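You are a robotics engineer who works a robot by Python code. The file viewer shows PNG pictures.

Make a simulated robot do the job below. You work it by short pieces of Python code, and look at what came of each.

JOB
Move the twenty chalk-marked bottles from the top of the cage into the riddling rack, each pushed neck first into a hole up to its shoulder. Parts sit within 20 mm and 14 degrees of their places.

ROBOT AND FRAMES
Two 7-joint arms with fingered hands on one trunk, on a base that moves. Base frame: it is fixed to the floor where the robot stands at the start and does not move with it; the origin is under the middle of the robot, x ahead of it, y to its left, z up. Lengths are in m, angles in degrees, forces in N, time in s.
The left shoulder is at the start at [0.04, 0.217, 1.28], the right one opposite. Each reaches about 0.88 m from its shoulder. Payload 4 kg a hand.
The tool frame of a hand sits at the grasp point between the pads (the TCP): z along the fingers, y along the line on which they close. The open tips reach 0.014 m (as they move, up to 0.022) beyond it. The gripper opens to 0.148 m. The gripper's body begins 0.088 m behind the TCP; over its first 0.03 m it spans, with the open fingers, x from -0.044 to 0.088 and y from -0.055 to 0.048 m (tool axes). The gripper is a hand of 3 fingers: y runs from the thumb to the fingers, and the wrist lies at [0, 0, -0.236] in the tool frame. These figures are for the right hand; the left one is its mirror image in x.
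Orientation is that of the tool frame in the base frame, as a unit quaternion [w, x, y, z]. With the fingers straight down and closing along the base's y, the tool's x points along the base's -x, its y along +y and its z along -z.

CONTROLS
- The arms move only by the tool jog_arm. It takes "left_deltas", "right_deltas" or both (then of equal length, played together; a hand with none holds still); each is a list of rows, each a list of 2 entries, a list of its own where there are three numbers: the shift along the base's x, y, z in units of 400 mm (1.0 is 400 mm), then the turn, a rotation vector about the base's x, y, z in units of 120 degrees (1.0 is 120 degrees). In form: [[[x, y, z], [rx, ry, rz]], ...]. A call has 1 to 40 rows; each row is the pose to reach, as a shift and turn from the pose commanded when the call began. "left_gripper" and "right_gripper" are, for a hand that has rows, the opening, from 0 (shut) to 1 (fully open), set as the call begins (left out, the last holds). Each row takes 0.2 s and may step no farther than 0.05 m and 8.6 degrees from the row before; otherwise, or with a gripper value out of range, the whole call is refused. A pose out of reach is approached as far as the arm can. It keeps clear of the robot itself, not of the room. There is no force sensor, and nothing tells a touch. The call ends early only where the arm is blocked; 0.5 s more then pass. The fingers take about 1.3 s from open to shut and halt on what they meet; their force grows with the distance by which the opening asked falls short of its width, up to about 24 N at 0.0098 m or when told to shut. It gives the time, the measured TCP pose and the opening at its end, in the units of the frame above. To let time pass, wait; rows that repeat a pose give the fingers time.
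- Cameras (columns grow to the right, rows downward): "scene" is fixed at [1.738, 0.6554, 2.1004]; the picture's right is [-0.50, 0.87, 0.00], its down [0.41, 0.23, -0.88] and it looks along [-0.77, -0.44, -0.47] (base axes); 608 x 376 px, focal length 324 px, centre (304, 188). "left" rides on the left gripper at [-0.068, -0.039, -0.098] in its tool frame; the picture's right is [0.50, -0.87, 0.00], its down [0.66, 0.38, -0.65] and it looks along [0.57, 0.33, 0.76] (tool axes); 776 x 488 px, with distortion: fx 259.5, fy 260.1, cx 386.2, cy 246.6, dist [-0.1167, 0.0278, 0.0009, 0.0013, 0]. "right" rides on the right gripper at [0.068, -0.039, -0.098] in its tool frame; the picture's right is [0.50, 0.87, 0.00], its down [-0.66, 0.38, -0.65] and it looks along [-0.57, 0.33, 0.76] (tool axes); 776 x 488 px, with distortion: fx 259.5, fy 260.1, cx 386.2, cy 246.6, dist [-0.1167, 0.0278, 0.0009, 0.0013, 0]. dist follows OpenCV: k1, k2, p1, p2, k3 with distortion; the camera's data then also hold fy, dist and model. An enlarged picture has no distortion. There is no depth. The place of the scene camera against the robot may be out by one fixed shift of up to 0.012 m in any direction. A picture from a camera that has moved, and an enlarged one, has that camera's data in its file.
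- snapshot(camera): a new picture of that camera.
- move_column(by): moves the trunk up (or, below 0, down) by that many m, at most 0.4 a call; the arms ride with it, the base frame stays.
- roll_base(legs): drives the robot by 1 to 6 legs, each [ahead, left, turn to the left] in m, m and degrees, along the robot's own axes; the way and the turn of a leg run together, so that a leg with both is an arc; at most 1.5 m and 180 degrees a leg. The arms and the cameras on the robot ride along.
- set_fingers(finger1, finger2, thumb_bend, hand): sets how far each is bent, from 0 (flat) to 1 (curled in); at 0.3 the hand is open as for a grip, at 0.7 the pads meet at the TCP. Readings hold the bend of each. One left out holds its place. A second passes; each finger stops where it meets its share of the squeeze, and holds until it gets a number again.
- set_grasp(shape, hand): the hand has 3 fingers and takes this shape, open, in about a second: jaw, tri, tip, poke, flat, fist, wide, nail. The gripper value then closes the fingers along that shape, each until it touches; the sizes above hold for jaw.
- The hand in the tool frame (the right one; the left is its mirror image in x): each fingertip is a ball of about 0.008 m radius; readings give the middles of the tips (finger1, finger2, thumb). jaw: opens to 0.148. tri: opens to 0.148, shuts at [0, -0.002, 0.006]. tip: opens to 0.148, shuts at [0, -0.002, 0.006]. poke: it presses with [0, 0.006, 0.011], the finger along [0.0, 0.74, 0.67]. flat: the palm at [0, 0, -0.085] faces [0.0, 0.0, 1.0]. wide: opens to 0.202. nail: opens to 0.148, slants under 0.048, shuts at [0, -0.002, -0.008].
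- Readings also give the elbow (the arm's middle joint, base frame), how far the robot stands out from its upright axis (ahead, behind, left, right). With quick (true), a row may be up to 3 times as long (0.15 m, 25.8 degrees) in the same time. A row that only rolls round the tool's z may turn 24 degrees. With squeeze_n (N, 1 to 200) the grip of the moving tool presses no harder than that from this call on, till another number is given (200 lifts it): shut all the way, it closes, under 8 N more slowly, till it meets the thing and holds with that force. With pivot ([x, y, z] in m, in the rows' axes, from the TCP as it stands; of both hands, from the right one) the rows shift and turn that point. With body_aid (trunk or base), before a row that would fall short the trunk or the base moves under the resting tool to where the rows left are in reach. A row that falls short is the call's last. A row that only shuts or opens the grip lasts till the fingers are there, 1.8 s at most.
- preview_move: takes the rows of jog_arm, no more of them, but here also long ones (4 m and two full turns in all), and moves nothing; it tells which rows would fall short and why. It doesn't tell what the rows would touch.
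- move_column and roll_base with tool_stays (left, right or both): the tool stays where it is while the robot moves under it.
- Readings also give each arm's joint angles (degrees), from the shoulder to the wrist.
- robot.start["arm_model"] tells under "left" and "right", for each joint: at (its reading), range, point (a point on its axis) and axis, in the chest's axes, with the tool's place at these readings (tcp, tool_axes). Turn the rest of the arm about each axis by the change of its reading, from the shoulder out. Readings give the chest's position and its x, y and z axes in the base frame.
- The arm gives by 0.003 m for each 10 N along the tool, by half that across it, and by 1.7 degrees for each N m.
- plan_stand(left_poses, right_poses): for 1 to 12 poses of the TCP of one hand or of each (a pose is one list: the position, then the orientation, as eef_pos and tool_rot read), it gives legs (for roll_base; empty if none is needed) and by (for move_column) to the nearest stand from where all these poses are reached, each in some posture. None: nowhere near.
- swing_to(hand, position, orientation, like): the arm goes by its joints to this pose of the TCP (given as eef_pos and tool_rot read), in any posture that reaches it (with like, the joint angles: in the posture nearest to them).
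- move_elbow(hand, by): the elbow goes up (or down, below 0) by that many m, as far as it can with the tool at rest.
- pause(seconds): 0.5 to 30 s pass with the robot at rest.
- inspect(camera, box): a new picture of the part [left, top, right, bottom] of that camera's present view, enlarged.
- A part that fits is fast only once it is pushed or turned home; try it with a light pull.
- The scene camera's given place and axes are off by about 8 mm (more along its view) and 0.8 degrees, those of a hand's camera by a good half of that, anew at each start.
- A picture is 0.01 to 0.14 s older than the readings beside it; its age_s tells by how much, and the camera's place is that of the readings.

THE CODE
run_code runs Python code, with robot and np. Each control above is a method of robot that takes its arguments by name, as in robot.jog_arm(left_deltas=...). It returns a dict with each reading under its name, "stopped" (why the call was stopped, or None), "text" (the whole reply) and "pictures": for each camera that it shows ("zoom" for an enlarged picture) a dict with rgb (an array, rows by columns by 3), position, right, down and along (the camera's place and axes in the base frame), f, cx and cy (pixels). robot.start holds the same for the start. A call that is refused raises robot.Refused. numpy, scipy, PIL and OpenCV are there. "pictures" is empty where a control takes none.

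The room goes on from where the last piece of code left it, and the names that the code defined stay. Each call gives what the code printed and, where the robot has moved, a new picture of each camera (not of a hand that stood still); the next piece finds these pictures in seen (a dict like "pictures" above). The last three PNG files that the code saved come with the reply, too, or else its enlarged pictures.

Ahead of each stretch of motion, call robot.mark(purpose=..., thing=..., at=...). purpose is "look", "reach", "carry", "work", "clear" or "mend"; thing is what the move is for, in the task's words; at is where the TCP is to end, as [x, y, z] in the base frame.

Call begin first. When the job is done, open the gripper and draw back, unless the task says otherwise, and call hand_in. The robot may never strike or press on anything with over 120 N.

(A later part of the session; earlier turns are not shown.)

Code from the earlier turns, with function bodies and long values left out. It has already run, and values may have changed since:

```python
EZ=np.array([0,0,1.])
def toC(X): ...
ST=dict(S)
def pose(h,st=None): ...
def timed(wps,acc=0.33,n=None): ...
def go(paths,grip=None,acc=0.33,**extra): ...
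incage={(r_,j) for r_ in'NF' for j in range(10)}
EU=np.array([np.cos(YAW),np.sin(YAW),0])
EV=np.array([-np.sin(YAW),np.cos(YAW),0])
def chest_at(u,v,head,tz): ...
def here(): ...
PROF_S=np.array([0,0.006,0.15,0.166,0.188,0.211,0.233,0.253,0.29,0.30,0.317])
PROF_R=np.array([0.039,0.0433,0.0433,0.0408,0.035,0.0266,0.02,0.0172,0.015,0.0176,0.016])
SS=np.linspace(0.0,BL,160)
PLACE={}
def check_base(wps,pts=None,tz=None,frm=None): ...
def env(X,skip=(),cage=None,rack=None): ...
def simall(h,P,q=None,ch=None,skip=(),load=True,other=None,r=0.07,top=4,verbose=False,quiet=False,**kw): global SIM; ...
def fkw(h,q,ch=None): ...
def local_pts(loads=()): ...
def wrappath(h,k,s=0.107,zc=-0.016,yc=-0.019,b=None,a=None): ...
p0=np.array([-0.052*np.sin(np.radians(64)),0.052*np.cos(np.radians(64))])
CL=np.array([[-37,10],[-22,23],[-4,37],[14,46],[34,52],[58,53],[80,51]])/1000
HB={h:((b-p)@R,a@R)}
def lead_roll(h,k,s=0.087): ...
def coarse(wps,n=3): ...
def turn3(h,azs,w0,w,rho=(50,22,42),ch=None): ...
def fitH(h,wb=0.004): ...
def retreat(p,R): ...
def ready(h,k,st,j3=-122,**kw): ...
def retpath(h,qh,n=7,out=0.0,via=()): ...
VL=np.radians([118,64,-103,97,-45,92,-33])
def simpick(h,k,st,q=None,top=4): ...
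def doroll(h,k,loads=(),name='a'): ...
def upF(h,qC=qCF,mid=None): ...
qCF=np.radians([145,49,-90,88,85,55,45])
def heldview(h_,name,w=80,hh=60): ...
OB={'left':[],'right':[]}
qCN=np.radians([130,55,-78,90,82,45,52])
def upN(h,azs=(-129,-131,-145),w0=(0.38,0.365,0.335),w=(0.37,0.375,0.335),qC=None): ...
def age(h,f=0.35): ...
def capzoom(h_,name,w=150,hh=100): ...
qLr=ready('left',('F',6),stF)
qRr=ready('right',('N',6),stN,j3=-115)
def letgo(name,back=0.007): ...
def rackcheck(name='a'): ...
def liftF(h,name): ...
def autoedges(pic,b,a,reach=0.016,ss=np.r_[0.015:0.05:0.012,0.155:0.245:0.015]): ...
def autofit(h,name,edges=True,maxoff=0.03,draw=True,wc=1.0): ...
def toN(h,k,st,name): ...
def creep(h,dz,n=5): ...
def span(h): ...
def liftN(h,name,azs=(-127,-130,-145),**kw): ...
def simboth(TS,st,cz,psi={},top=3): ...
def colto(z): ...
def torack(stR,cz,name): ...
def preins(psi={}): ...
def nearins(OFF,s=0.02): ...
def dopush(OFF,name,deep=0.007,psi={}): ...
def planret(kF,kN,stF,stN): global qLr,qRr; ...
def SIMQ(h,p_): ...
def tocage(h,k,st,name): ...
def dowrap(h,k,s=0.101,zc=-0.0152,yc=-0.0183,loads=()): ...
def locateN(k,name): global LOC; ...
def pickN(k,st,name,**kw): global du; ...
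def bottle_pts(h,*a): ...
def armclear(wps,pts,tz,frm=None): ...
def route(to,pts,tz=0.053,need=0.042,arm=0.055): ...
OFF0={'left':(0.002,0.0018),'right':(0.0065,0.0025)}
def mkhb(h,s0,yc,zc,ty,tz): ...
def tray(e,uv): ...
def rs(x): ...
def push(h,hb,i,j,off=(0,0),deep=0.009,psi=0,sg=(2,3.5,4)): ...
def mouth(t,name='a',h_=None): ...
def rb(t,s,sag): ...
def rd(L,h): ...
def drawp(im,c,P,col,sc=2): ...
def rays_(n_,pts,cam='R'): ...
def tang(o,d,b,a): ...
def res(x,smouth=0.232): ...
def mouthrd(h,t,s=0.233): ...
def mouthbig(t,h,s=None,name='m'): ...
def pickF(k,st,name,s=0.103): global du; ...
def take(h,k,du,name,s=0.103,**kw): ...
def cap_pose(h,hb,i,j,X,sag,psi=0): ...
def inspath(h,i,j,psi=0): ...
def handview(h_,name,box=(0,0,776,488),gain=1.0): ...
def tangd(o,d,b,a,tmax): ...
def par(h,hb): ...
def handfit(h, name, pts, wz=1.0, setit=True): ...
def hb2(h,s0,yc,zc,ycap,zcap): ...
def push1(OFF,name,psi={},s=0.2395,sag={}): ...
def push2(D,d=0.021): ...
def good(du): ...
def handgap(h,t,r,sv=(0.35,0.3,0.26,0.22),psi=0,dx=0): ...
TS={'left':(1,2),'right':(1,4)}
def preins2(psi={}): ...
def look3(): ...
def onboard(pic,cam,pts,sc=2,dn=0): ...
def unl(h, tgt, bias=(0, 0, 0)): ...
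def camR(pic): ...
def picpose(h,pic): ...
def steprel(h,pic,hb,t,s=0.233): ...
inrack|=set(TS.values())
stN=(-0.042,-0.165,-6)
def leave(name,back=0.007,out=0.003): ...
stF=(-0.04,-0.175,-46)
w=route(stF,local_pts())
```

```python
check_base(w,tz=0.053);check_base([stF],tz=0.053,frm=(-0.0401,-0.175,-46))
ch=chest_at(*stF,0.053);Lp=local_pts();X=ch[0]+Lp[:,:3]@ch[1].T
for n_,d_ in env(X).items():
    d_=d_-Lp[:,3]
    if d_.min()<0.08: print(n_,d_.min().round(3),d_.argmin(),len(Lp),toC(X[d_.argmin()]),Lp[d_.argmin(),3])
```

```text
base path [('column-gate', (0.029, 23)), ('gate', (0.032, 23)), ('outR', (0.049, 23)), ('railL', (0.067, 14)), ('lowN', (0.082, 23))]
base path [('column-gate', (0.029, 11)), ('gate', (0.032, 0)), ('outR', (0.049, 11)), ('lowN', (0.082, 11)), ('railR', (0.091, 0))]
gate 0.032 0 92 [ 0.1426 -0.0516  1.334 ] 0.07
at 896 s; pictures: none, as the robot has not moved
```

```python
print(pickF(('F',2),stF,'bottle 15',s=0.1015))
```

```text
[[-0.4, 0.2, 8.62], [-0.04, -0.18, -46.0]]
base path [('column-gate', (0.029, 23)), ('gate', (0.032, 23)), ('outR', (0.049, 23)), ('railL', (0.067, 14)), ('lowN', (0.082, 23))]
trunk [-0.421, 0.084] t 901.7
trunk [-0.503, 0.002] t 903.4
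base (array([-0.0346, -0.1775]), np.float64(-46.18164621543372)) [-0.0515, -0.1727, -50.3] out [0.625, 0.276, 0.502, 0.417] t 911.1
(np.float64(-0.034600155512903935), np.float64(-0.17754579062705947), np.float64(-46.18164621543372)) [-0.0446 -0.1771  1.3301]
(np.float64(-0.034600155512903935), np.float64(-0.17754579062705947), np.float64(-46.18164621543372)) margins [36, 64, 22, 44, 46, 37, 87] end [130, 64, -122, 74, -118, 122, -80] [('gate', 0.028), ('stack', 0.101), ('body', 0.155), ('N2', 0.161)]
('F', 2) cap area 0.87 miss 1.3 mm, shift along u 2.3 mm
{'deg': [135, 56, -118, 61, -111, 126, -85], 'err': 0.0001, 'margin': (28.7, 3, 25), 'dq': 3, 'n': 26, 'elb': [0.47, 0.02, 1.48], 'clear': [('hand-F1', (-0.005, 12, 20)), ('hand-F0', (0.02, 11, 20)), ('arm-gate', (0.026, 25, 0)), ('hand-lowF', (0.036, 11, 0))]}
left C [ 0.6718 -0.192   1.3512] err(tool) mm [ 0.2  1.9 -1.1] deg [0.29 0.17 0.14] w 0.106 q [135.7, 57.0, -118.6, 61.0, -111.1, 127.1, -86.0] elb [0.4733 0.0282 1.4785] t 916.9
('F', 2) cap area 0.80 miss 0.6 mm, shift along u 3.7 mm
{'deg': [129, 63, -121, 73, -118, 123, -81], 'err': 0.0001, 'margin': (20.9, 3, 3), 'dq': 3, 'n': 10, 'elb': [0.48, 0.05, 1.44], 'clear': [('hand-F2', (0.002, 9, 23)), ('hand-lowF', (0.004, 9, 10)), ('arm-gate', (0.026, 9, 1)), ('hand-lowN', (0.048, 9, 0))]}
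left C [ 0.674  -0.1458  1.2537] err(tool) mm [-1.2  1.5 -1.4] deg [0.4  0.05 0.27] w 0.1432 q [131.3, 63.5, -123.4, 73.7, -117.3, 122.6, -80.3] elb [0.4785 0.0583 1.4419] t 919.5
left C [ 0.6739 -0.1457  1.2532] err(tool) mm [-1.1  1.6 -0.9] deg [0.4  0.05 0.27] w 0.1005 q [131.2, 63.6, -123.3, 73.7, -117.2, 122.5, -80.2] elb [0.4804 0.0567 1.4421] t 922.2
  tips [[-0.0453, 0.0273, 0.0063], [0.0444, 0.0264, 0.0057], [0.0001, -0.0744, 0.0042]] [0.46, 0.46, 0.38]
s 0.055 r 0.0494 dir [ 0.    0.91 -0.41] [0.   0.91 0.41]
s 0.145 r 0.0486 dir [ 0.    0.91 -0.41] [0.   0.91 0.41]
s 0.101 r 0.0594 dir [ 0.   -0.95 -0.31] [-0.   -0.95  0.31]
[ 0.0012 -0.0179 -0.0141]
0.002 0.0831 [[-0.029, 0.0253, 0.0057], [0.0281, 0.0252, 0.0049], [-0.0001, -0.0661, 0.0042]] [0.54, 0.54, 0.43] [ 0.6733 -0.1479  1.2516] 924.2
{'deg': [140, 49, -82, 88, 84, 50, 46], 'err': 0.0001, 'margin': (20.6, 6, 8), 'dq': 9, 'n': 35, 'elb': [0.45, 0.0, 1.53], 'clear': [('bot-lowF', (-0.004, 0, 0)), ('hand-lowF', (0.006, 0, 0)), ('arm-gate', (0.025, 34, 0)), ('bot-lowN', (0.026, 0, 3)), ('bot-stack', (0.03, 0, 0)), ('hand-stack', (0.051, 0, 20)), ('arm-lowN', (0.065, 0, 1))]}
   thumb 0.35 fingers 0.32 axial -0.99..0.00
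left C [ 0.3267 -0.199   1.9552] err(tool) mm [-1.1  1.5  0.5] deg [0.3  0.29 0.01] w 0.0788 q [143.9, 49.2, -86.7, 87.7, 84.5, 51.7, 46.6] elb [0.4387 0.0136 1.5438] t 932.6
[[-0.025, 0.0239, 0.0042], [0.0267, 0.0237, 0.0046], [0.0, -0.0666, 0.003]]
a {'position': array([1.738 , 0.6554, 2.1004]), 'right': array([-0.4956,  0.8685,  0.    ]), 'down': array([ 0.4051,  0.2311, -0.8846]), 'along': array([-0.7683, -0.4384, -0.4664]), 'f': 2027.4, 'cx': 448.1, 'cy': 1015.2, 'age_s': 0.057} (376, 608, 3)
left cap 0.17 edges 13
Traceback (most recent call last):
  File "code300", line 1, in <module>
    print(pickF(('F',2),stF,'bottle 15',s=0.1015))
          ~~~~~^^^^^^^^^^^^^^^^^^^^^^^^^^^^^^^^^^
  File "code260", line 6, in pickF
    if good(du) and take('left',k,du,name,s=s): autofit('left','a');return True
                                                ~~~~~~~^^^^^^^^^^^^
  File "code77", line 3, in raygap
    dr=r-np.interp(s,SS,RR);ds=np.maximum(-s,s-BL)
         ~~~~~~~~~^^^^^^^^^
ValueError: object too deep for desired array
at 933 s; pictures: scene, right, left, o2.png, oa.png
```

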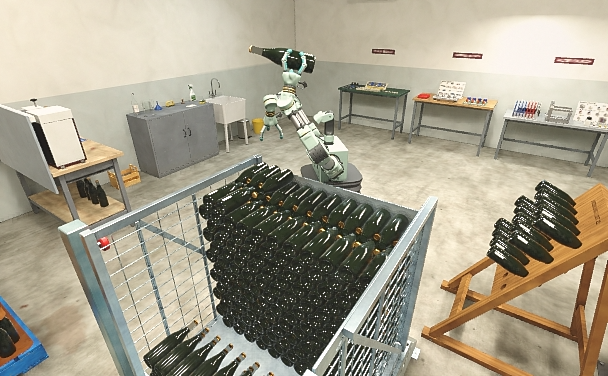

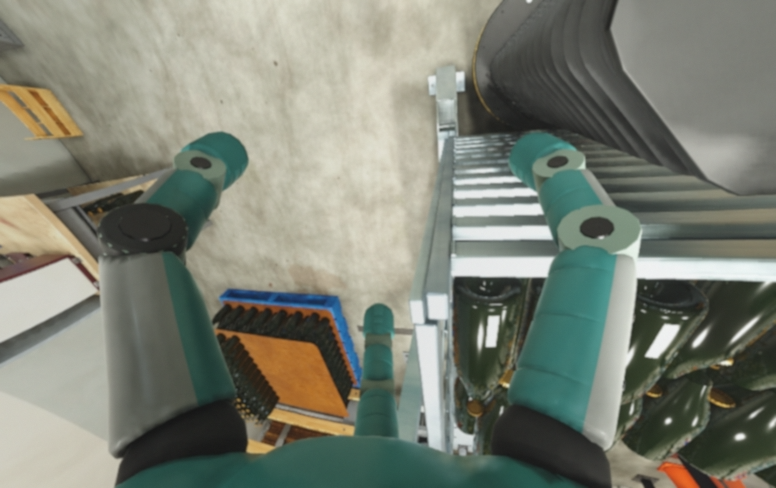

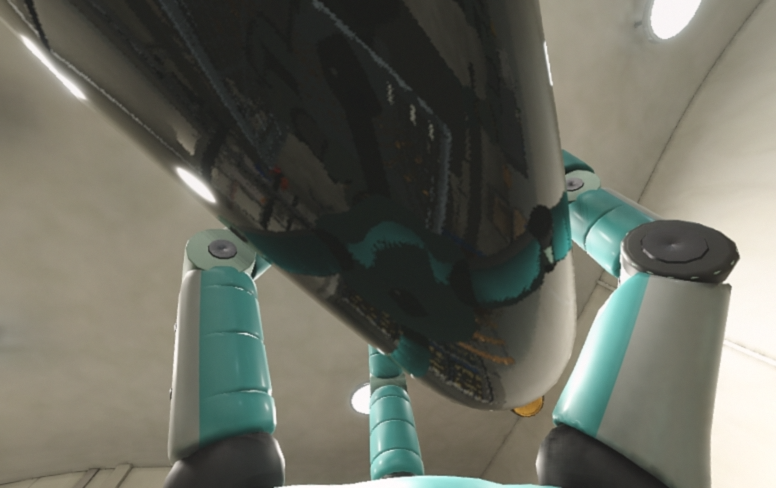

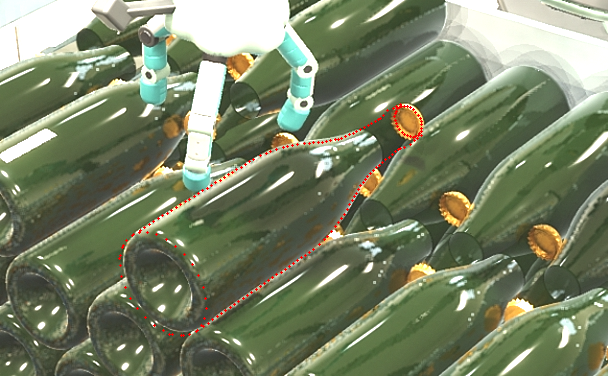

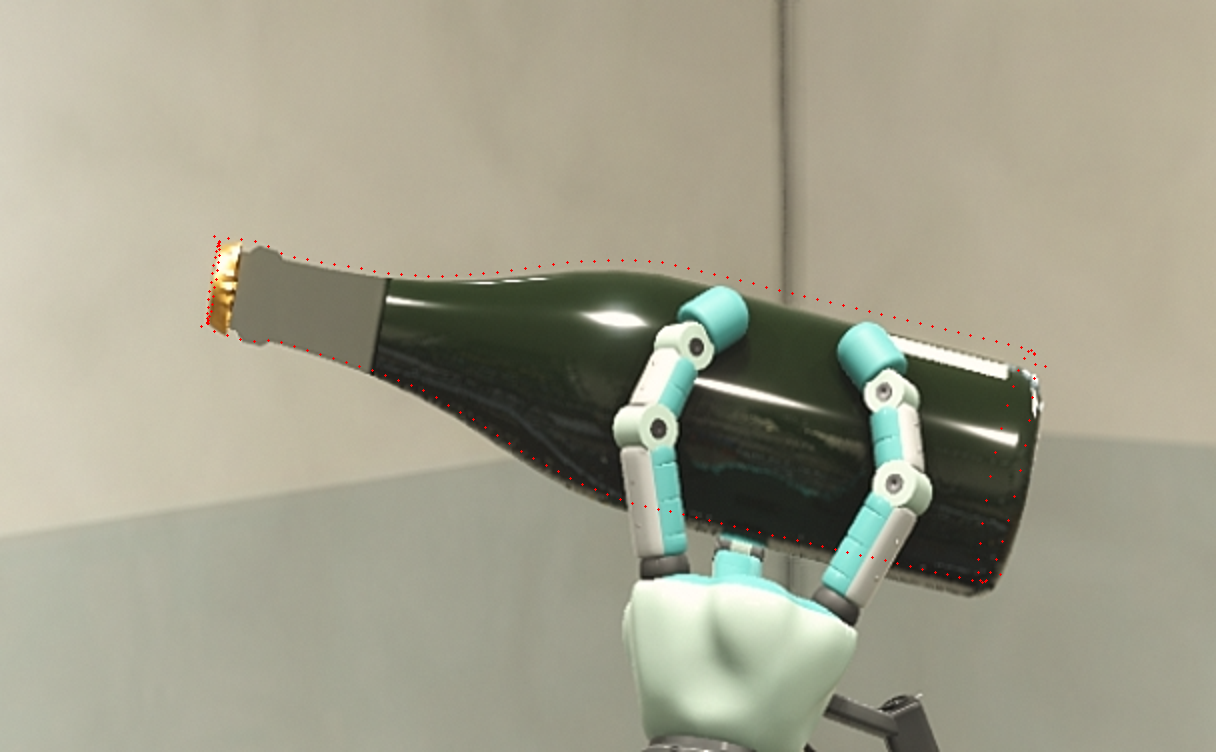

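```python
import types,dis
print(SS)
used=set()
def gl(co):
    s={i.argval for i in dis.get_instructions(co) if i.opname=='LOAD_GLOBAL'}
    for k_ in co.co_consts:
        if isinstance(k_,types.CodeType): s|=gl(k_)
    return s
G_=dict(globals());who={}
for n_,f_ in G_.items():
    if isinstance(f_,types.FunctionType) and f_.__globals__ is globals():
        for g_ in gl(f_.__code__):
            if g_ in G_ and not isinstance(G_[g_],(types.FunctionType,types.ModuleType,type)): who.setdefault(g_,[]).append(n_)
print({k_:v[:3] for k_,v in who.items()})
```

```text
[0.     0.002  0.004  0.006  0.008  0.01   0.012  0.014  0.0159 0.0179 0.0199 0.0219 0.0239 0.0259 0.0279 0.0299 0.0319 0.0339 0.0359 0.0379 0.0399
 0.0419 0.0439 0.0459 0.0478 0.0498 0.0518 0.0538 0.0558 0.0578 0.0598 0.0618 0.0638 0.0658 0.0678 0.0698 0.0718 0.0738 0.0758 0.0778 0.0797 0.0817
 0.0837 0.0857 0.0877 0.0897 0.0917 0.0937 0.0957 0.0977 0.0997 0.1017 0.1037 0.1057 0.1077 0.1097 0.1116 0.1136 0.1156 0.1176 0.1196 0.1216 0.1236
 0.1256 0.1276 0.1296 0.1316 0.1336 0.1356 0.1376 0.1396 0.1416 0.1435 0.1455 0.1475 0.1495 0.1515 0.1535 0.1555 0.1575 0.1595 0.1615 0.1635 0.1655
 0.1675 0.1695 0.1715 0.1735 0.1754 0.1774 0.1794 0.1814 0.1834 0.1854 0.1874 0.1894 0.1914 0.1934 0.1954 0.1974 0.1994 0.2014 0.2034 0.2054 0.2073
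 0.2093 0.2113 0.2133 0.2153 0.2173 0.2193 0.2213 0.2233 0.2253 0.2273 0.2293 0.2313 0.2333 0.2353 0.2373 0.2392 0.2412 0.2432 0.2452 0.2472 0.2492
 0.2512 0.2532 0.2552 0.2572 0.2592 0.2612 0.2632 0.2652 0.2672 0.2692 0.2711 0.2731 0.2751 0.2771 0.2791 0.2811 0.2831 0.2851 0.2871 0.2891 0.2911
 0.2931 0.2951 0.2971 0.2991 0.3011 0.303  0.305  0.307  0.309  0.311  0.313  0.315  0.317 ]
{'robot': ['zoom', 'preview', 'go'], 'Z': ['zoom', 'CZ', 'res2'], 'edg': ['res'], 'RK': ['res', 'hole', 'env'], 'rim': ['res'], 'EV': ['W', 'grasp', 'appr'], 'EZ': ['W', 'grasp', 'appr'], 'EU': ['W', 'grasp', 'env'], 'RC': ['toC', 'chest_at', 'pitched'], 'E': ['CZ', 'overlay', 'silh'], 'ARM': ['fk', 'ik', 'sim'], 'ST': ['pose', 'chest', 'upd'], 'LOG': ['upd', 'dopush', 'push2'], 'CMD': ['show', 'go', 'ride'], 'VN': ['bv'], 'VF': ['bv'], 'R0': ['grasp'], 'UN': ['grasp', 'env', 'cage_bottle'], 'UF': ['grasp', 'env', 'cage_bottle'], 'ZB': ['grasp', 'env', 'cage_bottle'], 'PROF_R': ['sd_bottle', 'silh', 'autoedges'], 'PROF_S': ['sd_bottle', 'silh', 'autoedges'], 'inrack': ['env'], 'incage': ['env', 'simpick', 'take'], 'sil': ['res2'], 'ZR': ['grip'], 'BL': ['silh', 'rs', 'raygap'], 'SL': ['rs'], 'pc': ['rs', 'tray'], 'uf': ['rs'], 'Xf': ['rs'], 'HB': ['bottle_pts', 'fithand', 'dowrap'], 'YAW': ['basepose'], 'c0': ['onaxis'], 'aw': ['onaxis'], 'c': ['onaxis'], 'extraH': ['res3'], 'RR': ['raygap'], 'SS': ['raygap'], 'PLACE': ['cage_bottle', 'doroll', 'take'], 'FLOOR': ['check_base', 'floorclear'], 'th': ['ring'], 'Ep': ['ring'], 'ax': ['ring'], 'e2': ['ring'], 'e1': ['ring'], 'SIM': ['ok', 'both', 'simins'], 'SIN': ['push'], 'p0': ['rollpath', 'evalpop', 'full'], 'PH': ['rolled', 'tipcurve', 'pushcurve'], 'DD': ['rolled', 'tipcurve', 'pushcurve'], 'I3': ['rows2'], 'st0': ['three', 'trial', 'four'],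 'LOC': ['good', 'locateN'], 'n': ['qtrial', 'lu'], 'stq': ['qtrial', 'evalpop', 'full'], 'TQ': ['qtrial', 'evalpop'], 'rg': ['lu'], 'SIM3B': ['sim3b'], 'NB': ['_sim3b'], 'ns': ['evalpop'], 'sub': ['evalpop'], 'CL': ['lead_roll'], 'OB': ['addob', 'fitH', 'age'], 'INS': ['inspath'], 'OFF0': ['inspath'], 'fw': ['onex'], 'qCN': ['upN', 'take'], 'TS': ['torack', 'preins', 'dopush'], 'MID': ['liftF'], 'qCF': ['liftF', 'take'], 'VL': ['planret', 'leave'], 'qLr': ['planret', 'leave'], 'qRr': ['planret', 'leave'], 'du': ['pickF', 'pickN'], 'p': ['tray'], 'R': ['tray'], 'HE': ['handfit'], 'MOUNT': ['picpose']}
at 933 s; pictures: none, as the robot has not moved
```

```python
RR=np.interp(SS,PROF_S,PROF_R);fitH('left')
print(np.round(CL,4),p0)
def simN(k,st,azs=(-127,-130,-145),w0=(0.38,0.365,0.335),w=(0.37,0.375,0.335),j3=-115,top=5,h='right'):
    ch=chest_at(*st,0.053);q=ready(h,k,st,j3=j3,dz=0.09);cg=[c for c in incage if c[1]<k[1]]
    app,rl=lead_roll(h,k);P=coarse([fkw(h,q,ch)]+app+rl)
    q1=simall(h,P,q=q,ch=ch,load=False,r=0.061,cage=cg,rack=(),quiet=True,top=top);print(k,st,'roll m',SIM['margin'],SIM['err'],[(a,b[0]) for a,b in SIM['clear']])
    wp=wrappath(h,k,s=0.102,zc=-0.0158);P=coarse([rl[-1],(wp[-1][0]+0.075*EZ,wp[-1][1])]+wp)
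    q2=simall(h,P,q=q1,ch=ch,load=False,r=0.08,cage=cg,rack=(),quiet=True,top=top);print('   wrap m',SIM['margin'],[(a,b[0]) for a,b in SIM['clear']])
    p,R=wp[-1][:2];hb_=HB[h];HB[h]=mkhb(h,0.102,-0.019,-0.018,0,0)
    try:
        up=[(p+0.02*EZ,R),(p+0.04*EZ+0.004*EU,R,0.4,0.02),(p+0.125*EZ-0.03*EV,R,0.7)]+turn3(h,azs,w0,w,ch=ch)+[(*fkw(h,qCN,ch),0.9)]
        P=timed([(p+0.02*EZ,R,0.2)]+up[1:],0.25);simall(h,P,q=q2,ch=ch,load=True,r=0.05,cage=cg,rack=(),quiet=True,top=top+2)
        print('   up m',SIM['margin'],SIM['err'],SIM['deg'],[(a,b[0]) for a,b in SIM['clear'] if 'low' not in a])
    finally: HB[h]=hb_
simN(('N',2),(-0.042,-0.165,-6))
for st in((-0.04,-0.175,-15),(-0.04,-0.175,-8)): simN(('N',1),st)
for st in((-0.04,-0.175,-18),(-0.04,-0.175,-26)): simN(('N',0),st)
```

```text
left s0 0.1019 yc,zc [-0.018  -0.0174] tilt y,z [-0.8 -0.5] cap [ 0.2151 -0.0211 -0.0194] rms 0.9
[[-0.037  0.01 ]
 [-0.022  0.023]
 [-0.004  0.037]
 [ 0.014  0.046]
 [ 0.034  0.052]
 [ 0.058  0.053]
 [ 0.08   0.051]] [-0.0467  0.0228]
('N', 2) (-0.042, -0.165, -6) roll m (26.4, 1, 0) 0.0 [('hand-N1', -0.005), ('hand-N0', 0.02), ('hand-lowN', 0.033), ('hand-gate', 0.033), ('hand-F1', 0.046)]
   wrap m (31.8, 7, 2) [('hand-lowN', 0.002), ('hand-gate', 0.028), ('hand-lowF', 0.045), ('hand-stack', 0.047), ('hand-N1', 0.076)]
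   up m (22.4, 6, 15) 0.0 [127, 55, -73, 90, 81, 42, 53] [('bot-gate', 0.001), ('hand-gate', 0.054), ('bot-stack', 0.059), ('bot-arm', 0.069)]
('N', 1) (-0.04, -0.175, -15) roll m (29.7, 1, 0) 0.0 [('hand-N0', -0.005), ('hand-railR', 0.01), ('hand-lowN', 0.033), ('hand-gate', 0.033), ('hand-F0', 0.046)]
   wrap m (36.8, 2, 0) [('hand-lowN', 0.002), ('hand-gate', 0.028), ('hand-lowF', 0.045), ('hand-stack', 0.047), ('arm-railR', 0.067)]
   up m (21.6, 6, 14) 0.0 [124, 54, -68, 90, 80, 39, 53] [('bot-gate', 0.001), ('hand-gate', 0.054), ('bot-stack', 0.059), ('bot-arm', 0.067)]
('N', 1) (-0.04, -0.175, -8) roll m (27.8, 1, 0) 0.0 [('hand-N0', -0.005), ('hand-railR', 0.01), ('hand-lowN', 0.033), ('hand-gate', 0.033), ('hand-F0', 0.046)]
   wrap m (35.7, 4, 2) [('hand-lowN', 0.002), ('hand-gate', 0.028), ('hand-lowF', 0.045), ('hand-stack', 0.047), ('arm-railR', 0.048)]
   up m (20.9, 6, 14) 0.0 [122, 53, -65, 90, 79, 38, 54] [('bot-gate', 0.001), ('hand-gate', 0.054), ('bot-stack', 0.059), ('arm-railR', 0.065)]
('N', 0) (-0.04, -0.175, -18) roll m (28.9, 6, 0) 0.0 [('hand-railR', -0.008), ('hand-gate', 0.033), ('hand-lowN', 0.067), ('hand-stack', 0.079), ('hand-lowF', 0.087)]
   wrap m (38.1, 6, 0) [('hand-lowN', 0.002), ('hand-gate', 0.028), ('hand-lowF', 0.045), ('hand-stack', 0.047), ('arm-railR', 0.055)]
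   up m (19.7, 6, 13) 0.0 [120, 53, -62, 90, 78, 36, 54] [('bot-gate', 0.001), ('hand-gate', 0.054), ('bot-railR', 0.055), ('bot-stack', 0.059)]
('N', 0) (-0.04, -0.175, -26) roll m (34.8, 6, 0) 0.0 [('hand-railR', -0.008), ('hand-gate', 0.033), ('hand-lowN', 0.067), ('hand-stack', 0.079), ('hand-lowF', 0.087)]
   wrap m (36.1, 2, 0) [('hand-lowN', 0.002), ('hand-gate', 0.028), ('hand-lowF', 0.045), ('hand-stack', 0.047), ('arm-railR', 0.074)]
   up m (21.1, 6, 13) 0.0 [122, 53, -65, 90, 79, 37, 54] [('bot-gate', 0.001), ('bot-railR', 0.053), ('hand-gate', 0.054), ('bot-stack', 0.059)]
at 933 s; pictures: none, as the robot has not moved
```

```python
stN=(-0.043,-0.165,-6)
print(pickN(('N',2),stN,'bottle 16'))
```

```text
base path [('column-gate', (0.024, 0)), ('gate', (0.032, 0)), ('outR', (0.049, 0)), ('railR', (0.075, 2)), ('lowN', (0.083, 0))]
base (array([-0.0428, -0.164 ]), np.float64(-5.486496188818844)) [-0.0572, -0.1591, -9.2] out [0.456, 0.276, 0.544, 0.416] t 935.8
(np.float64(-0.04277019902067866), np.float64(-0.16397916007355456), np.float64(-5.486496188818844))
(np.float64(-0.04277019902067866), np.float64(-0.16397916007355456), np.float64(-5.486496188818844)) margins [25, 34, 34, 32, 66, 38, 32] end [119, 12, -97, 103, -93, 100, 140] [('body', 0.075), ('railR', 0.111), ('N1', 0.113), ('N0', 0.118)]
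left cap 0.78 edges 0
left s0 0.1025 yc,zc [-0.0163 -0.0186] tilt y,z [-0. -0.] cap [ 0.2145 -0.0165 -0.0187] rms 1.1
('N', 2) cap area 0.70 miss 0.5 mm, shift along u 3.6 mm
{'deg': [135, 11, -102, 95, -91, 120, 121], 'err': 0.0001, 'margin': (20.4, 1, 0), 'dq': 4, 'n': 24, 'elb': [0.23, -0.45, 1.58], 'clear': [('hand-N1', (-0.005, 10, 20)), ('hand-N0', (0.021, 9, 20)), ('hand-gate', (0.033, 10, 0)), ('hand-lowN', (0.035, 10, 0))]}
right C [ 0.3403 -0.2423  1.3523] err(tool) mm [ 0.7 -1.4 -1.5] deg [ 0.41 -0.05  0.28] w 0.108 q [135.1, 11.4, -101.8, 95.9, -91.0, 120.0, 121.7] elb [ 0.2299 -0.4518  1.5839] t 941.1
('N', 2) cap area 0.73 miss 0.1 mm, shift along u 12.4 mm
('N', 2) face [190.  246.5] area 0.03 miss 14.3 du 6.1
None
at 941 s; pictures: scene, right, left, oa.png, o2.png
```

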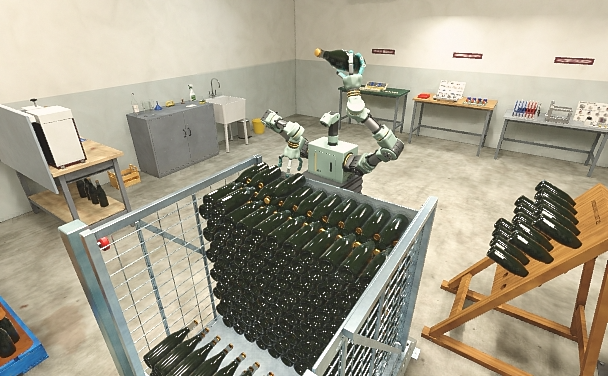

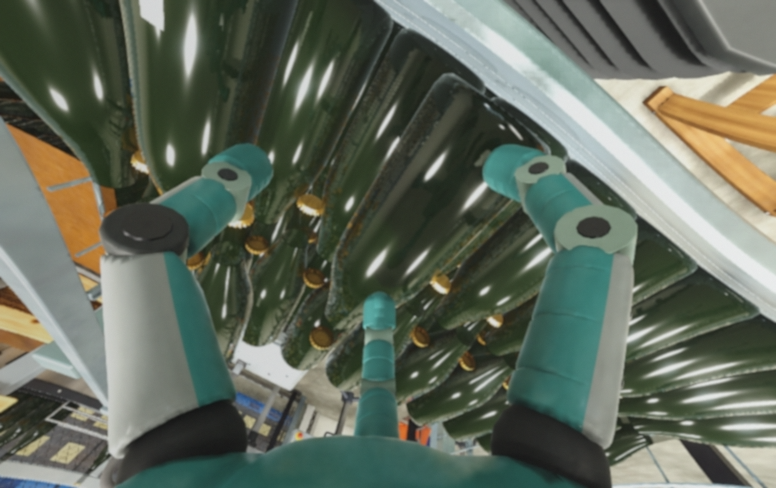

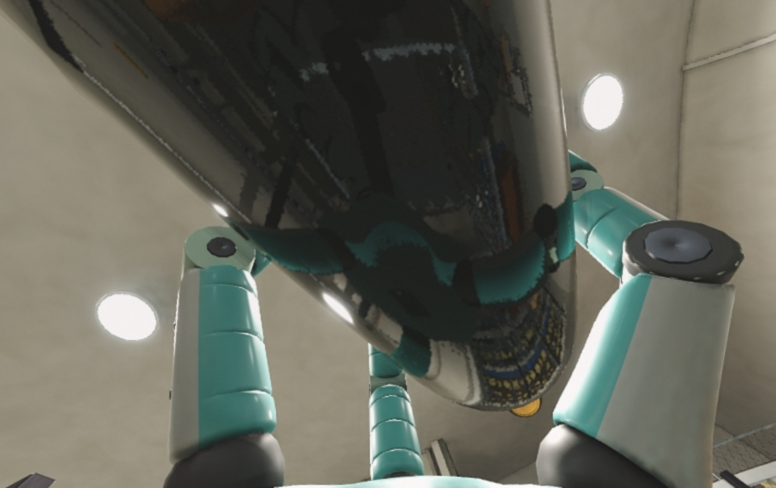

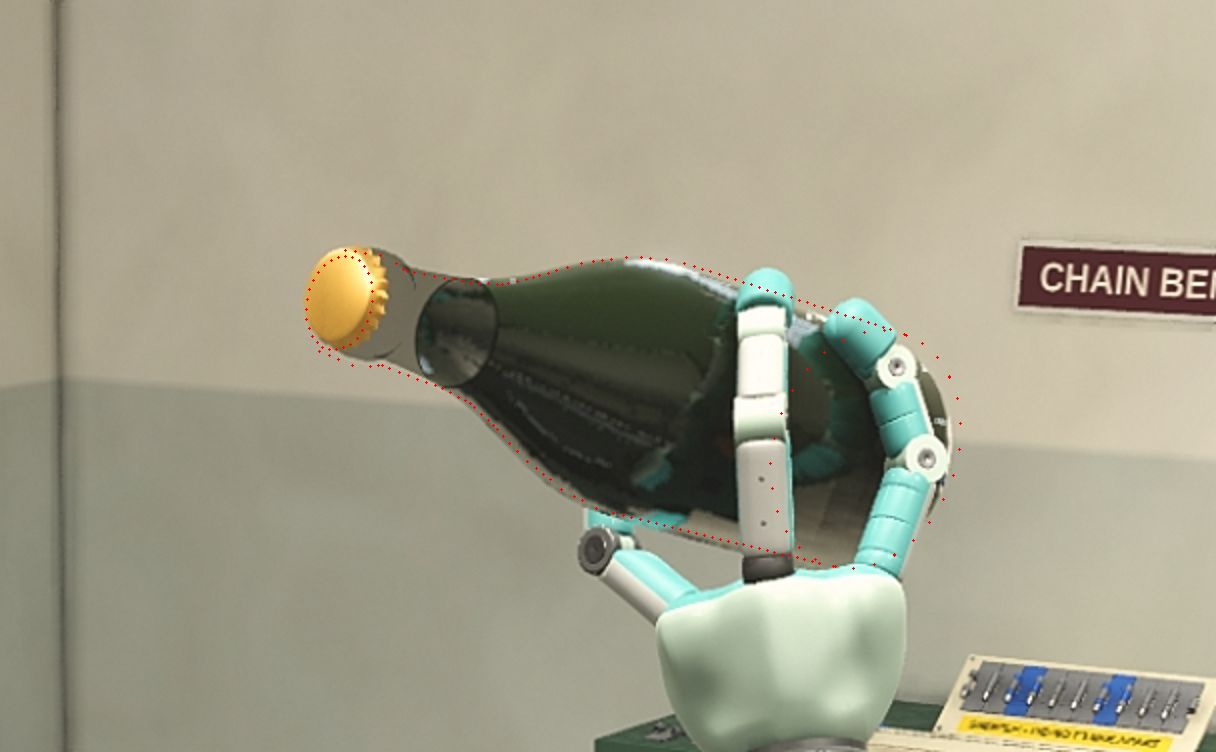

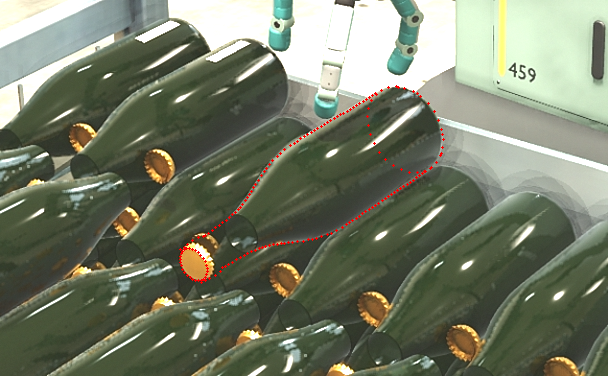

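```python
print(take('right',('N',2),0.0124,'bottle 16',s=0.102))
```

```text
{'deg': [118, 12, -97, 101, -94, 102, 138], 'err': 0.0, 'margin': (33.9, 7, 9), 'dq': 3, 'n': 10, 'elb': [0.29, -0.46, 1.5], 'clear': [('hand-N2', (0.001, 9, 23)), ('hand-lowN', (0.002, 9, 0)), ('hand-gate', (0.039, 9, 0)), ('hand-lowF', (0.041, 9, 10))]}
right C [ 0.3679 -0.1916  1.2511] err(tool) mm [-0.6 -0.2 -1.4] deg [ 0.3  -0.04  0.19] w 0.1434 q [118.6, 12.5, -97.1, 101.3, -94.3, 101.4, 138.7] elb [ 0.2877 -0.466   1.5011] t 944.1
right C [ 0.3673 -0.1922  1.2525] err(tool) mm [-0.  -0.8 -2.8] deg [-0.04  0.2   0.19] w 0.1038 q [118.6, 12.7, -96.9, 101.4, -94.1, 101.4, 138.6] elb [ 0.2899 -0.4639  1.5005] t 947.1
  tips [[0.0444, 0.0261, 0.0053], [-0.0499, 0.0283, 0.0063], [0.0, -0.0757, 0.006]] [0.47, 0.44, 0.37]
s 0.058 r 0.0487 dir [-0.    0.91 -0.4 ] [-0.    0.91  0.41]
s 0.153 r 0.0514 dir [ 0.    0.91 -0.41] [-0.    0.91  0.42]
s 0.103 r 0.061 dir [-0.   -0.94 -0.35] [ 0.   -0.94  0.34]
[ 0.0009 -0.0184 -0.0149]
Traceback (most recent call last):
  File "code304", line 1, in <module>
    print(take('right',('N',2),0.0124,'bottle 16',s=0.102))
          ~~~~^^^^^^^^^^^^^^^^^^^^^^^^^^^^^^^^^^^^^^^^^^^^
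  File "code262", line 3, in take
    T=np.array(ST[h+'_fingertips']);assert 0.08<ST[h+'_gripper_width']<0.116 and abs(T[0,0]+T[1,0])<0.012 and T[2,1]>-0.0755
                                           ^^^^^^^^^^^^^^^^^^^^^^^^^^^^^^^^^^^^^^^^^^^^^^^^^^^^^^^^^^^^^^^^^^^^^^^^^^^^^^^^^
AssertionError
at 947 s; pictures: scene, right
```

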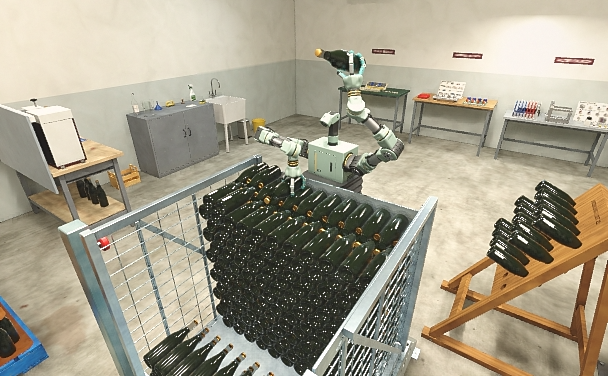

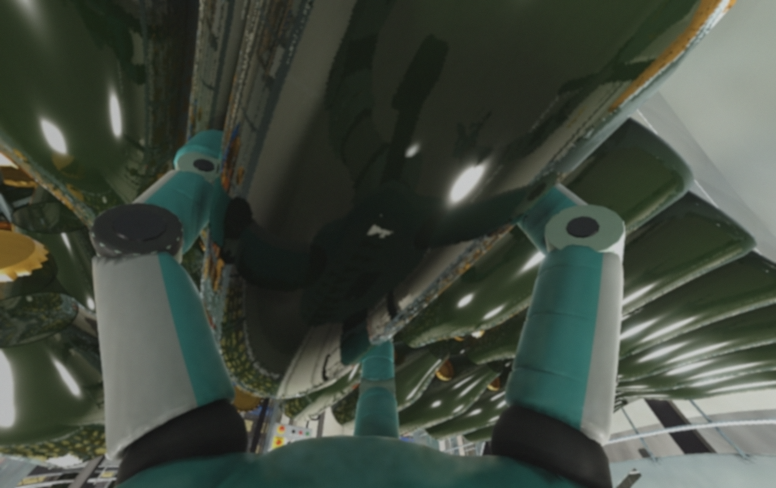

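```python
h='right';k=('N',2);name='bottle 16'
def finish(h,k,name,**kw):
    robot.mark(purpose='carry',thing=name,at=[float(x) for x in fkw(h,qCN if k[0]=='N' else qCF)[0]]);creep(h,0.002,6)
    if ST[h+'_gripper_width']<0.093:
        incage.discard(k);PLACE.pop(k);OB[h]=[]
        return (liftF if k[0]=='F' else liftN)(h,name,**kw)
print(finish(h,k,name))
```

```text
0.002 0.0832 [[0.0278, 0.0255, 0.0045], [-0.0308, 0.0266, 0.0036], [-0.0001, -0.067, 0.0052]] [0.55, 0.53, 0.42] [ 0.3673 -0.1948  1.2507] 948.6
right C [ 0.3683 -0.1924  1.2724] err(tool) mm [ 1.  -1.1 -0.7] deg [-0.05 -0.03  0.19] w 0.083 q [120.7, 12.6, -96.2, 99.5, -92.7, 103.4, 136.3] elb [ 0.2827 -0.4641  1.5161] t 950.6
span 0.09165
{'deg': [130, 55, -78, 90, 82, 45, 52], 'err': 0.0, 'margin': (22.6, 6, 15), 'dq': 10, 'n': 36, 'elb': [0.12, -0.68, 1.49], 'clear': [('bot-gate', (0.007, 0, 0)), ('bot-lowN', (0.019, 0, 0)), ('hand-lowN', (0.031, 0, 0)), ('bot-lowF', (0.047, 0, 3)), ('bot-stack', (0.056, 0, 0))]}
   thumb 0.54 fingers -0.01 axial -0.00..0.90
right C [ 0.273  -0.4829  1.9057] err(tool) mm [-1.1  0.4 -0. ] deg [ 0.37 -0.42 -0.1 ] w 0.0762 q [129.2, 55.0, -75.8, 90.8, 82.4, 43.0, 51.6] elb [ 0.1237 -0.6822  1.4856] t 959.7
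[[0.0148, 0.0209, 0.0], [-0.0189, 0.0226, 0.0007], [-0.0005, -0.0656, 0.0039]]
right cap 0.78 edges 7
right s0 0.1026 yc,zc [-0.0203 -0.0268] tilt y,z [-0.8  0.4] cap [-0.2144 -0.0232 -0.0252] rms 0.2
True
at 960 s; pictures: scene, right, oa.png
```

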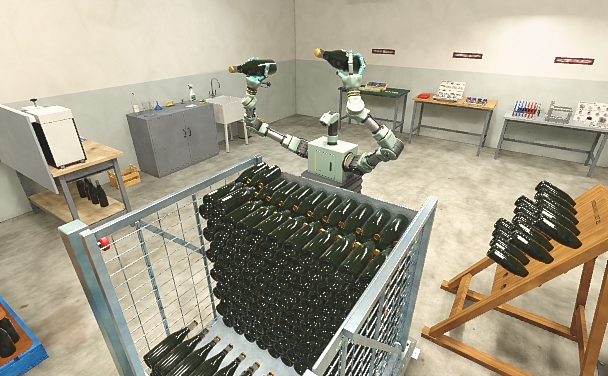

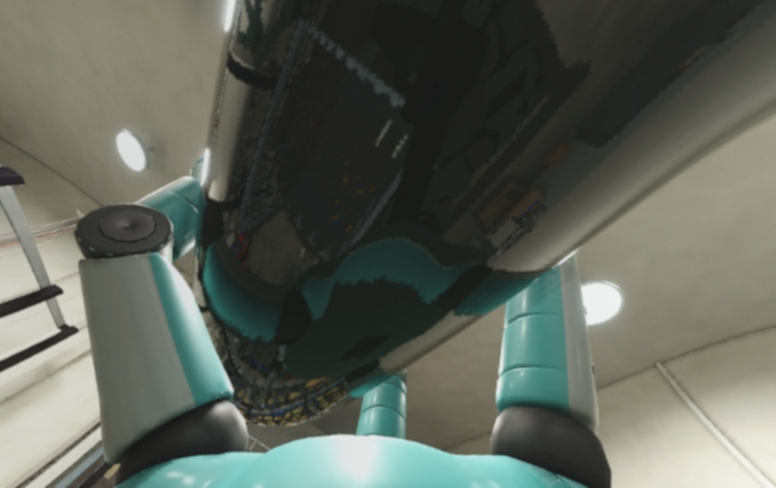

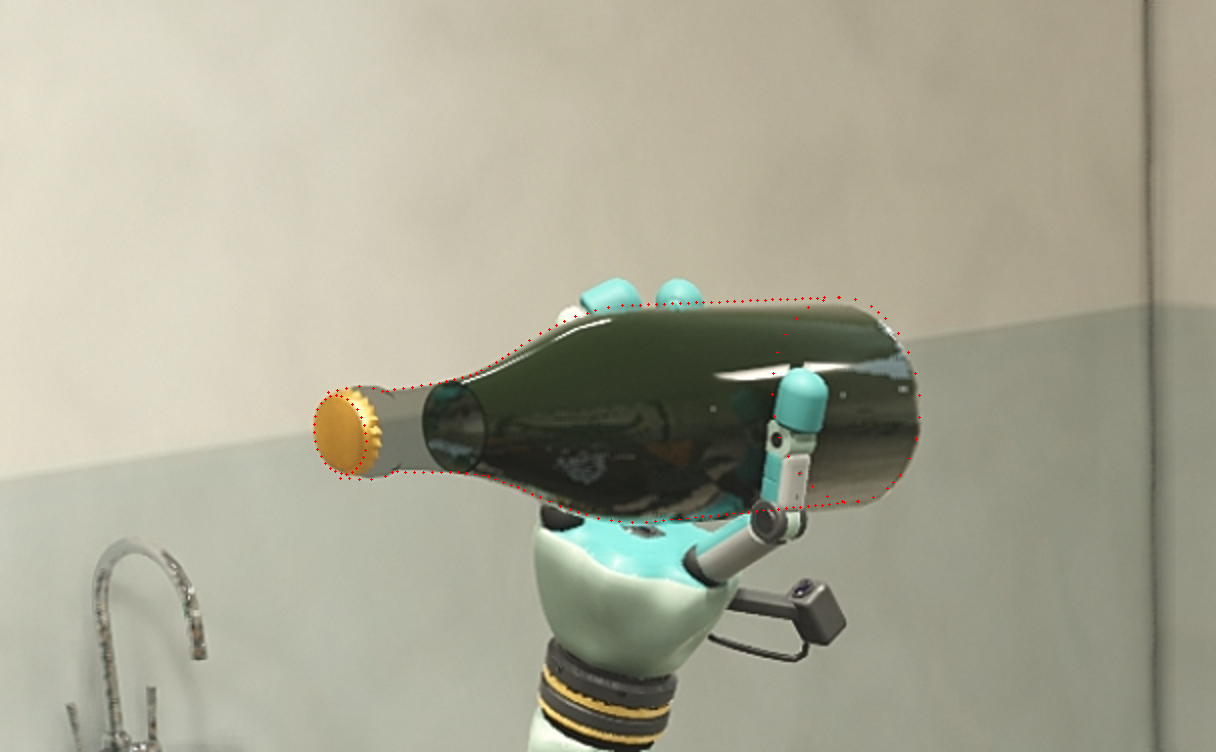

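```python
TS={'left':(1,0),'right':(0,2)}
for stR in((-0.58,0.21,90),(-0.6,0.215,90),(-0.62,0.215,88)): simboth(TS,stR,0.836)
```

```text
(-0.58, 0.21, 90) 0.836 left err 0.0001 m (25.5, 4, 7) seat [74, 14, -102, 39, 69, 107, 31] [('hand-r11', 0.014), ('arm-board', 0.033), ('hand-board', 0.033)] [(0.038, 'bot-r11'), (0.05, 'bot-r20')]
(-0.58, 0.21, 90) 0.836 right err 0.0001 m (15.1, 4, 4) seat [56, 7, -89, 40, 46, 117, 16] [('hand-board', 0.034), ('hand-r12', 0.067), ('hand-r13', 0.079)] [(0.049, 'bot-r12'), (0.061, 'bot-board')]
(-0.6, 0.215, 90) 0.836 left err 0.0001 m (24.6, 4, 7) seat [73, 13, -101, 41, 69, 107, 28] [('hand-r11', 0.014), ('arm-board', 0.033), ('hand-board', 0.033)] [(0.038, 'bot-r11'), (0.051, 'bot-r20')]
(-0.6, 0.215, 90) 0.836 right err 0.0 m (14.3, 4, 4) seat [55, 11, -89, 45, 45, 117, 15] [('hand-board', 0.034), ('hand-r12', 0.067), ('hand-body', 0.077)] [(0.049, 'bot-r12'), (0.061, 'bot-board')]
(-0.62, 0.215, 88) 0.836 left err 0.0001 m (23.4, 4, 7) seat [73, 15, -100, 45, 68, 108, 24] [('hand-r11', 0.014), ('arm-board', 0.033), ('hand-board', 0.033)] [(0.038, 'bot-r11'), (0.051, 'bot-r20')]
(-0.62, 0.215, 88) 0.836 right err 0.0001 m (15.4, 4, 4) seat [56, 10, -89, 43, 46, 117, 18] [('hand-board', 0.034), ('hand-r12', 0.067), ('hand-r13', 0.079)] [(0.049, 'bot-r12'), (0.061, 'bot-board')]
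at 960 s; pictures: none, as the robot has not moved
```

```python
stR=(-0.6,0.213,90);torack(stR,0.836,'bottles 15 and 16')
```

```text
[[-0.6, 0.21, 90.0]]
base path [('column-gate', (0.044, 0)), ('outL', (0.072, 5)), ('railR', (0.09, 0)), ('footR', (0.1, 7)), ('footL', (0.107, 11))]
base (array([-0.5929,  0.1993]), np.float64(90.84473294051715)) [-0.5768, 0.2351, 86.9] out [0.427, 0.276, 0.544, 0.571] t 965.0
trunk [-0.104, 0.402] t 970.5
trunk [-0.008, 0.498] t 972.3
(np.float64(-0.5906393346579762), np.float64(0.19711846058565383), np.float64(90.83620601264388))
right cap 0.15 edges 13
right s0 0.1029 yc,zc [-0.0186 -0.0291] tilt y,z [-0.9  0.5] cap [-0.2141 -0.0218 -0.0273] rms 1.3
left cap 0.27 edges 17
left s0 0.1000 yc,zc [-0.0231 -0.0185] tilt y,z [ 2.6 -0.1] cap [ 0.2168 -0.0133 -0.0188] rms 0.9
at 972 s; pictures: scene, right, left, oa.png, ob.png
```

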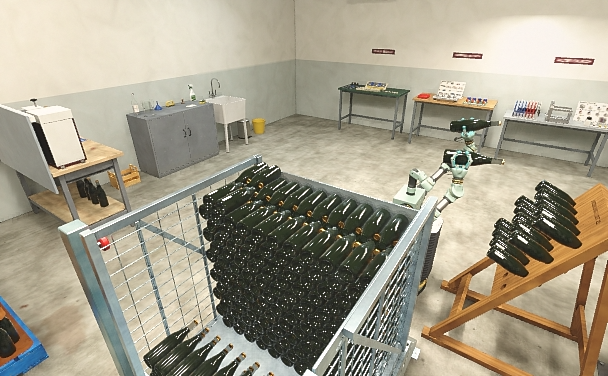

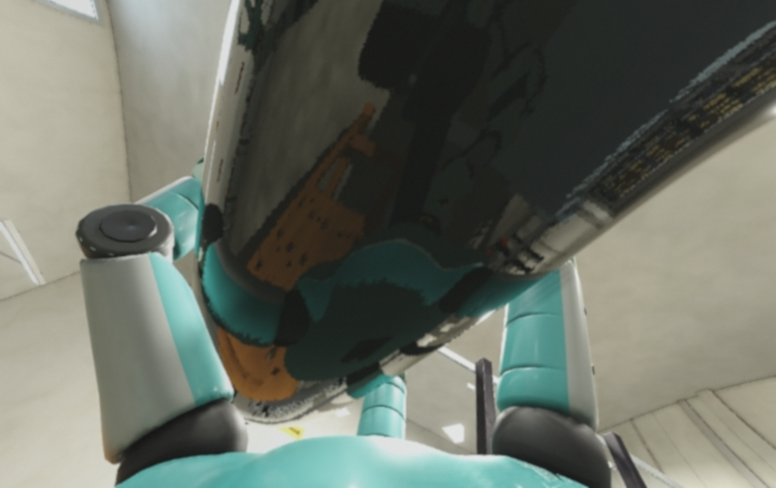

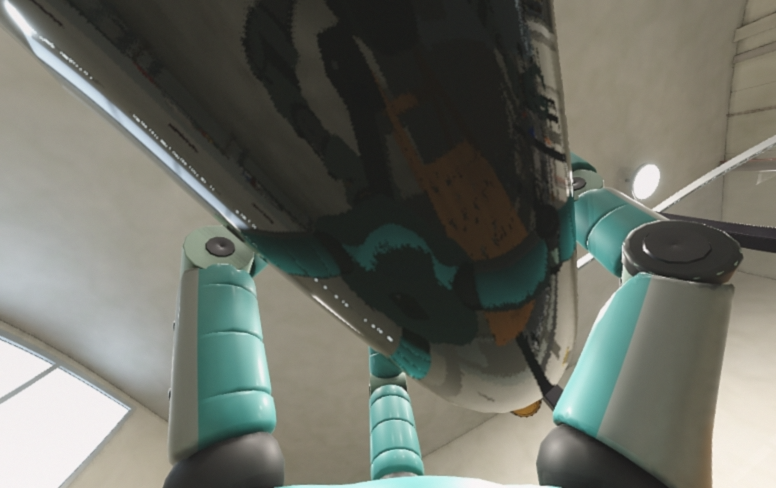

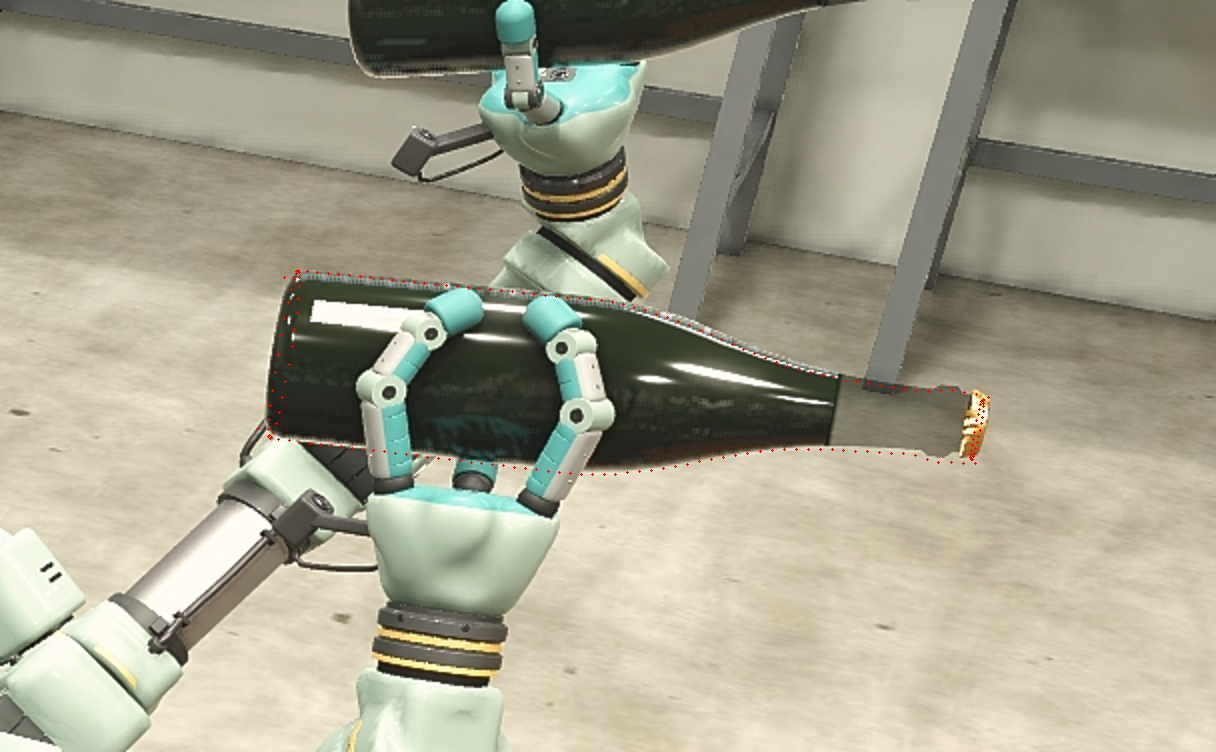

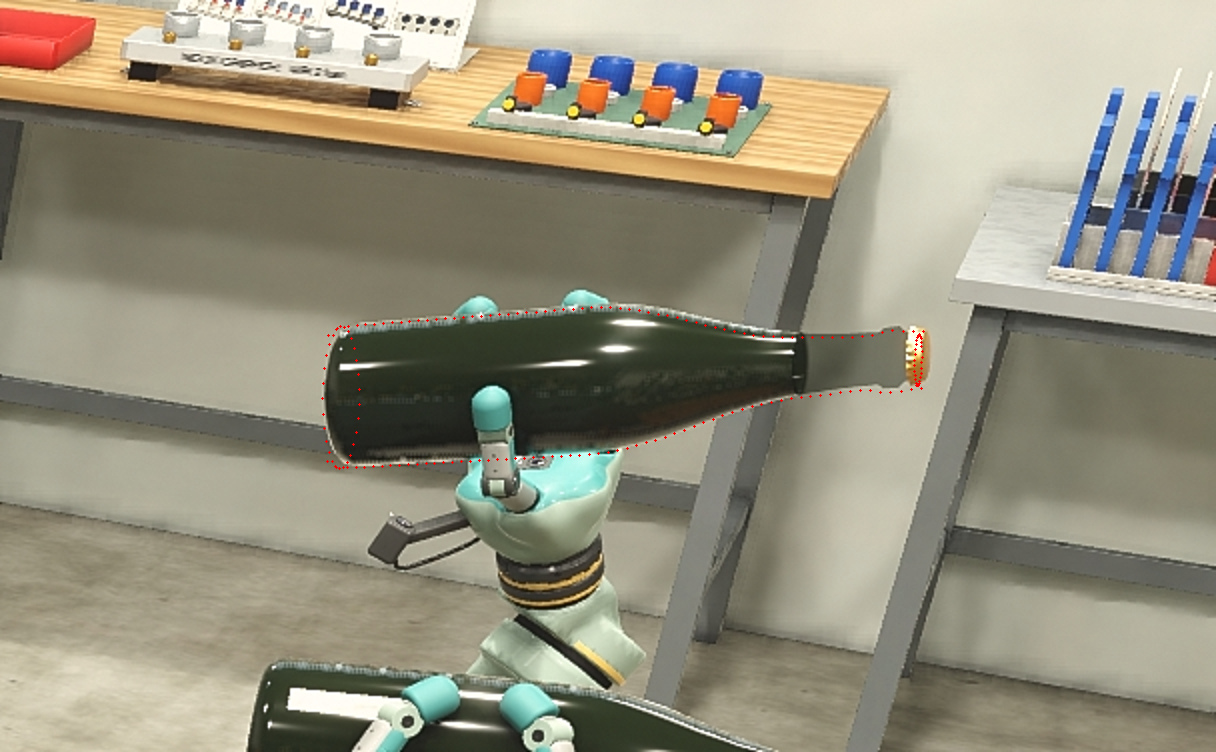

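```python
HB['left']=hb2('left',0.1005,-0.0165,-0.019,-0.0145,-0.0175);HB['right']=hb2('right',0.1025,-0.016,-0.029,-0.0205,-0.026)
ms=[]
simboth(TS,here(),0.836)
for h_,t in TS.items():
    P=[w[:2] for w in inspath(h_,*t)]+[w[:2] for w in push(h_,HB[h_],*t,off=OFF0[h_])];P=coarse([pose(h_)]+P+[w[:2] for w in retreat(*P[-1])])
    simall(h_,P,load=False,quiet=True,cage=());Q=np.degrees(SIM['Q']);print(h_,SIM['err'],SIM['margin'],Q[:,3].min().round(),Q[:,1].min().round());ms.append(Q[:,3].min())
if min(ms)>20:
    robot.mark(purpose='carry',thing='bottles 15 and 16',at=[float(x) for x in inspath('right',*TS['right'])[-1][0]]);preins2()
```

```text
(np.float64(-0.5906393346579762), np.float64(0.19711846058565383), np.float64(90.83620601264388)) 0.836 left err 0.0001 m (25.4, 4, 16) seat [73, 7, -102, 27, 72, 104, 39] [('hand-r11', 0.014), ('hand-board', 0.035), ('arm-board', 0.036)] [(0.038, 'bot-r11'), (0.05, 'bot-r20')]
(np.float64(-0.5906393346579762), np.float64(0.19711846058565383), np.float64(90.83620601264388)) 0.836 right err 0.0001 m (16.5, 4, 4) seat [57, 6, -89, 37, 48, 117, 19] [('hand-board', 0.035), ('hand-r12', 0.066), ('hand-r13', 0.08)] [(0.049, 'bot-r12'), (0.061, 'bot-board')]
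left 0.0001 (23.9, 4, 18) 26.0 6.0
right 0.0001 (17.1, 4, 5) 36.0 7.0
{'deg': [77, 32, -94, 90, 70, 103, 1], 'err': 0.0, 'margin': (28.0, 1, 0), 'dq': 6, 'n': 26, 'elb': [-0.98, 0.55, 0.76], 'clear': [('hand-r11', (0.025, 25, 25)), ('bot-board', (0.026, 25, 7)), ('bot-r11', (0.037, 25, 2))]}
{'deg': [52, 27, -83, 93, 49, 105, -10], 'err': 0.0001, 'margin': (17.2, 4, 9), 'dq': 9, 'n': 26, 'elb': [-0.24, 0.51, 0.63], 'clear': [('bot-board', (0.026, 25, 7)), ('bot-r12', (0.049, 15, 7)), ('hand-r12', (0.068, 25, 10))]}
left C [-0.7674  0.8263  0.9091] err(tool) mm [ 1.7  2.2 -0.8] deg [-0.08  0.21  0.22] w 0.0762 q [75.7, 32.8, -91.8, 91.8, 70.0, 101.7, 0.2] elb [-0.9874  0.5458  0.7588] t 978.3
right C [-0.4805  0.749   0.7811] err(tool) mm [ 2.5 -2.2 -0.9] deg [ 0.22 -0.23 -0.24] w 0.0756 q [51.1, 27.9, -81.7, 95.4, 48.7, 104.0, -11.4] elb [-0.2352  0.5034  0.6284] t 978.3
cap vs hole mm (right, up, in) [ -1.   -0.8 -30.2] axis deg [-0.2  1.8]
cap vs hole mm (right, up, in) [  5.2  -0.5 -34.4] axis deg [0.2 1.8]
at 978 s; pictures: scene, right, left, oa.png, od.png, oe.png
```

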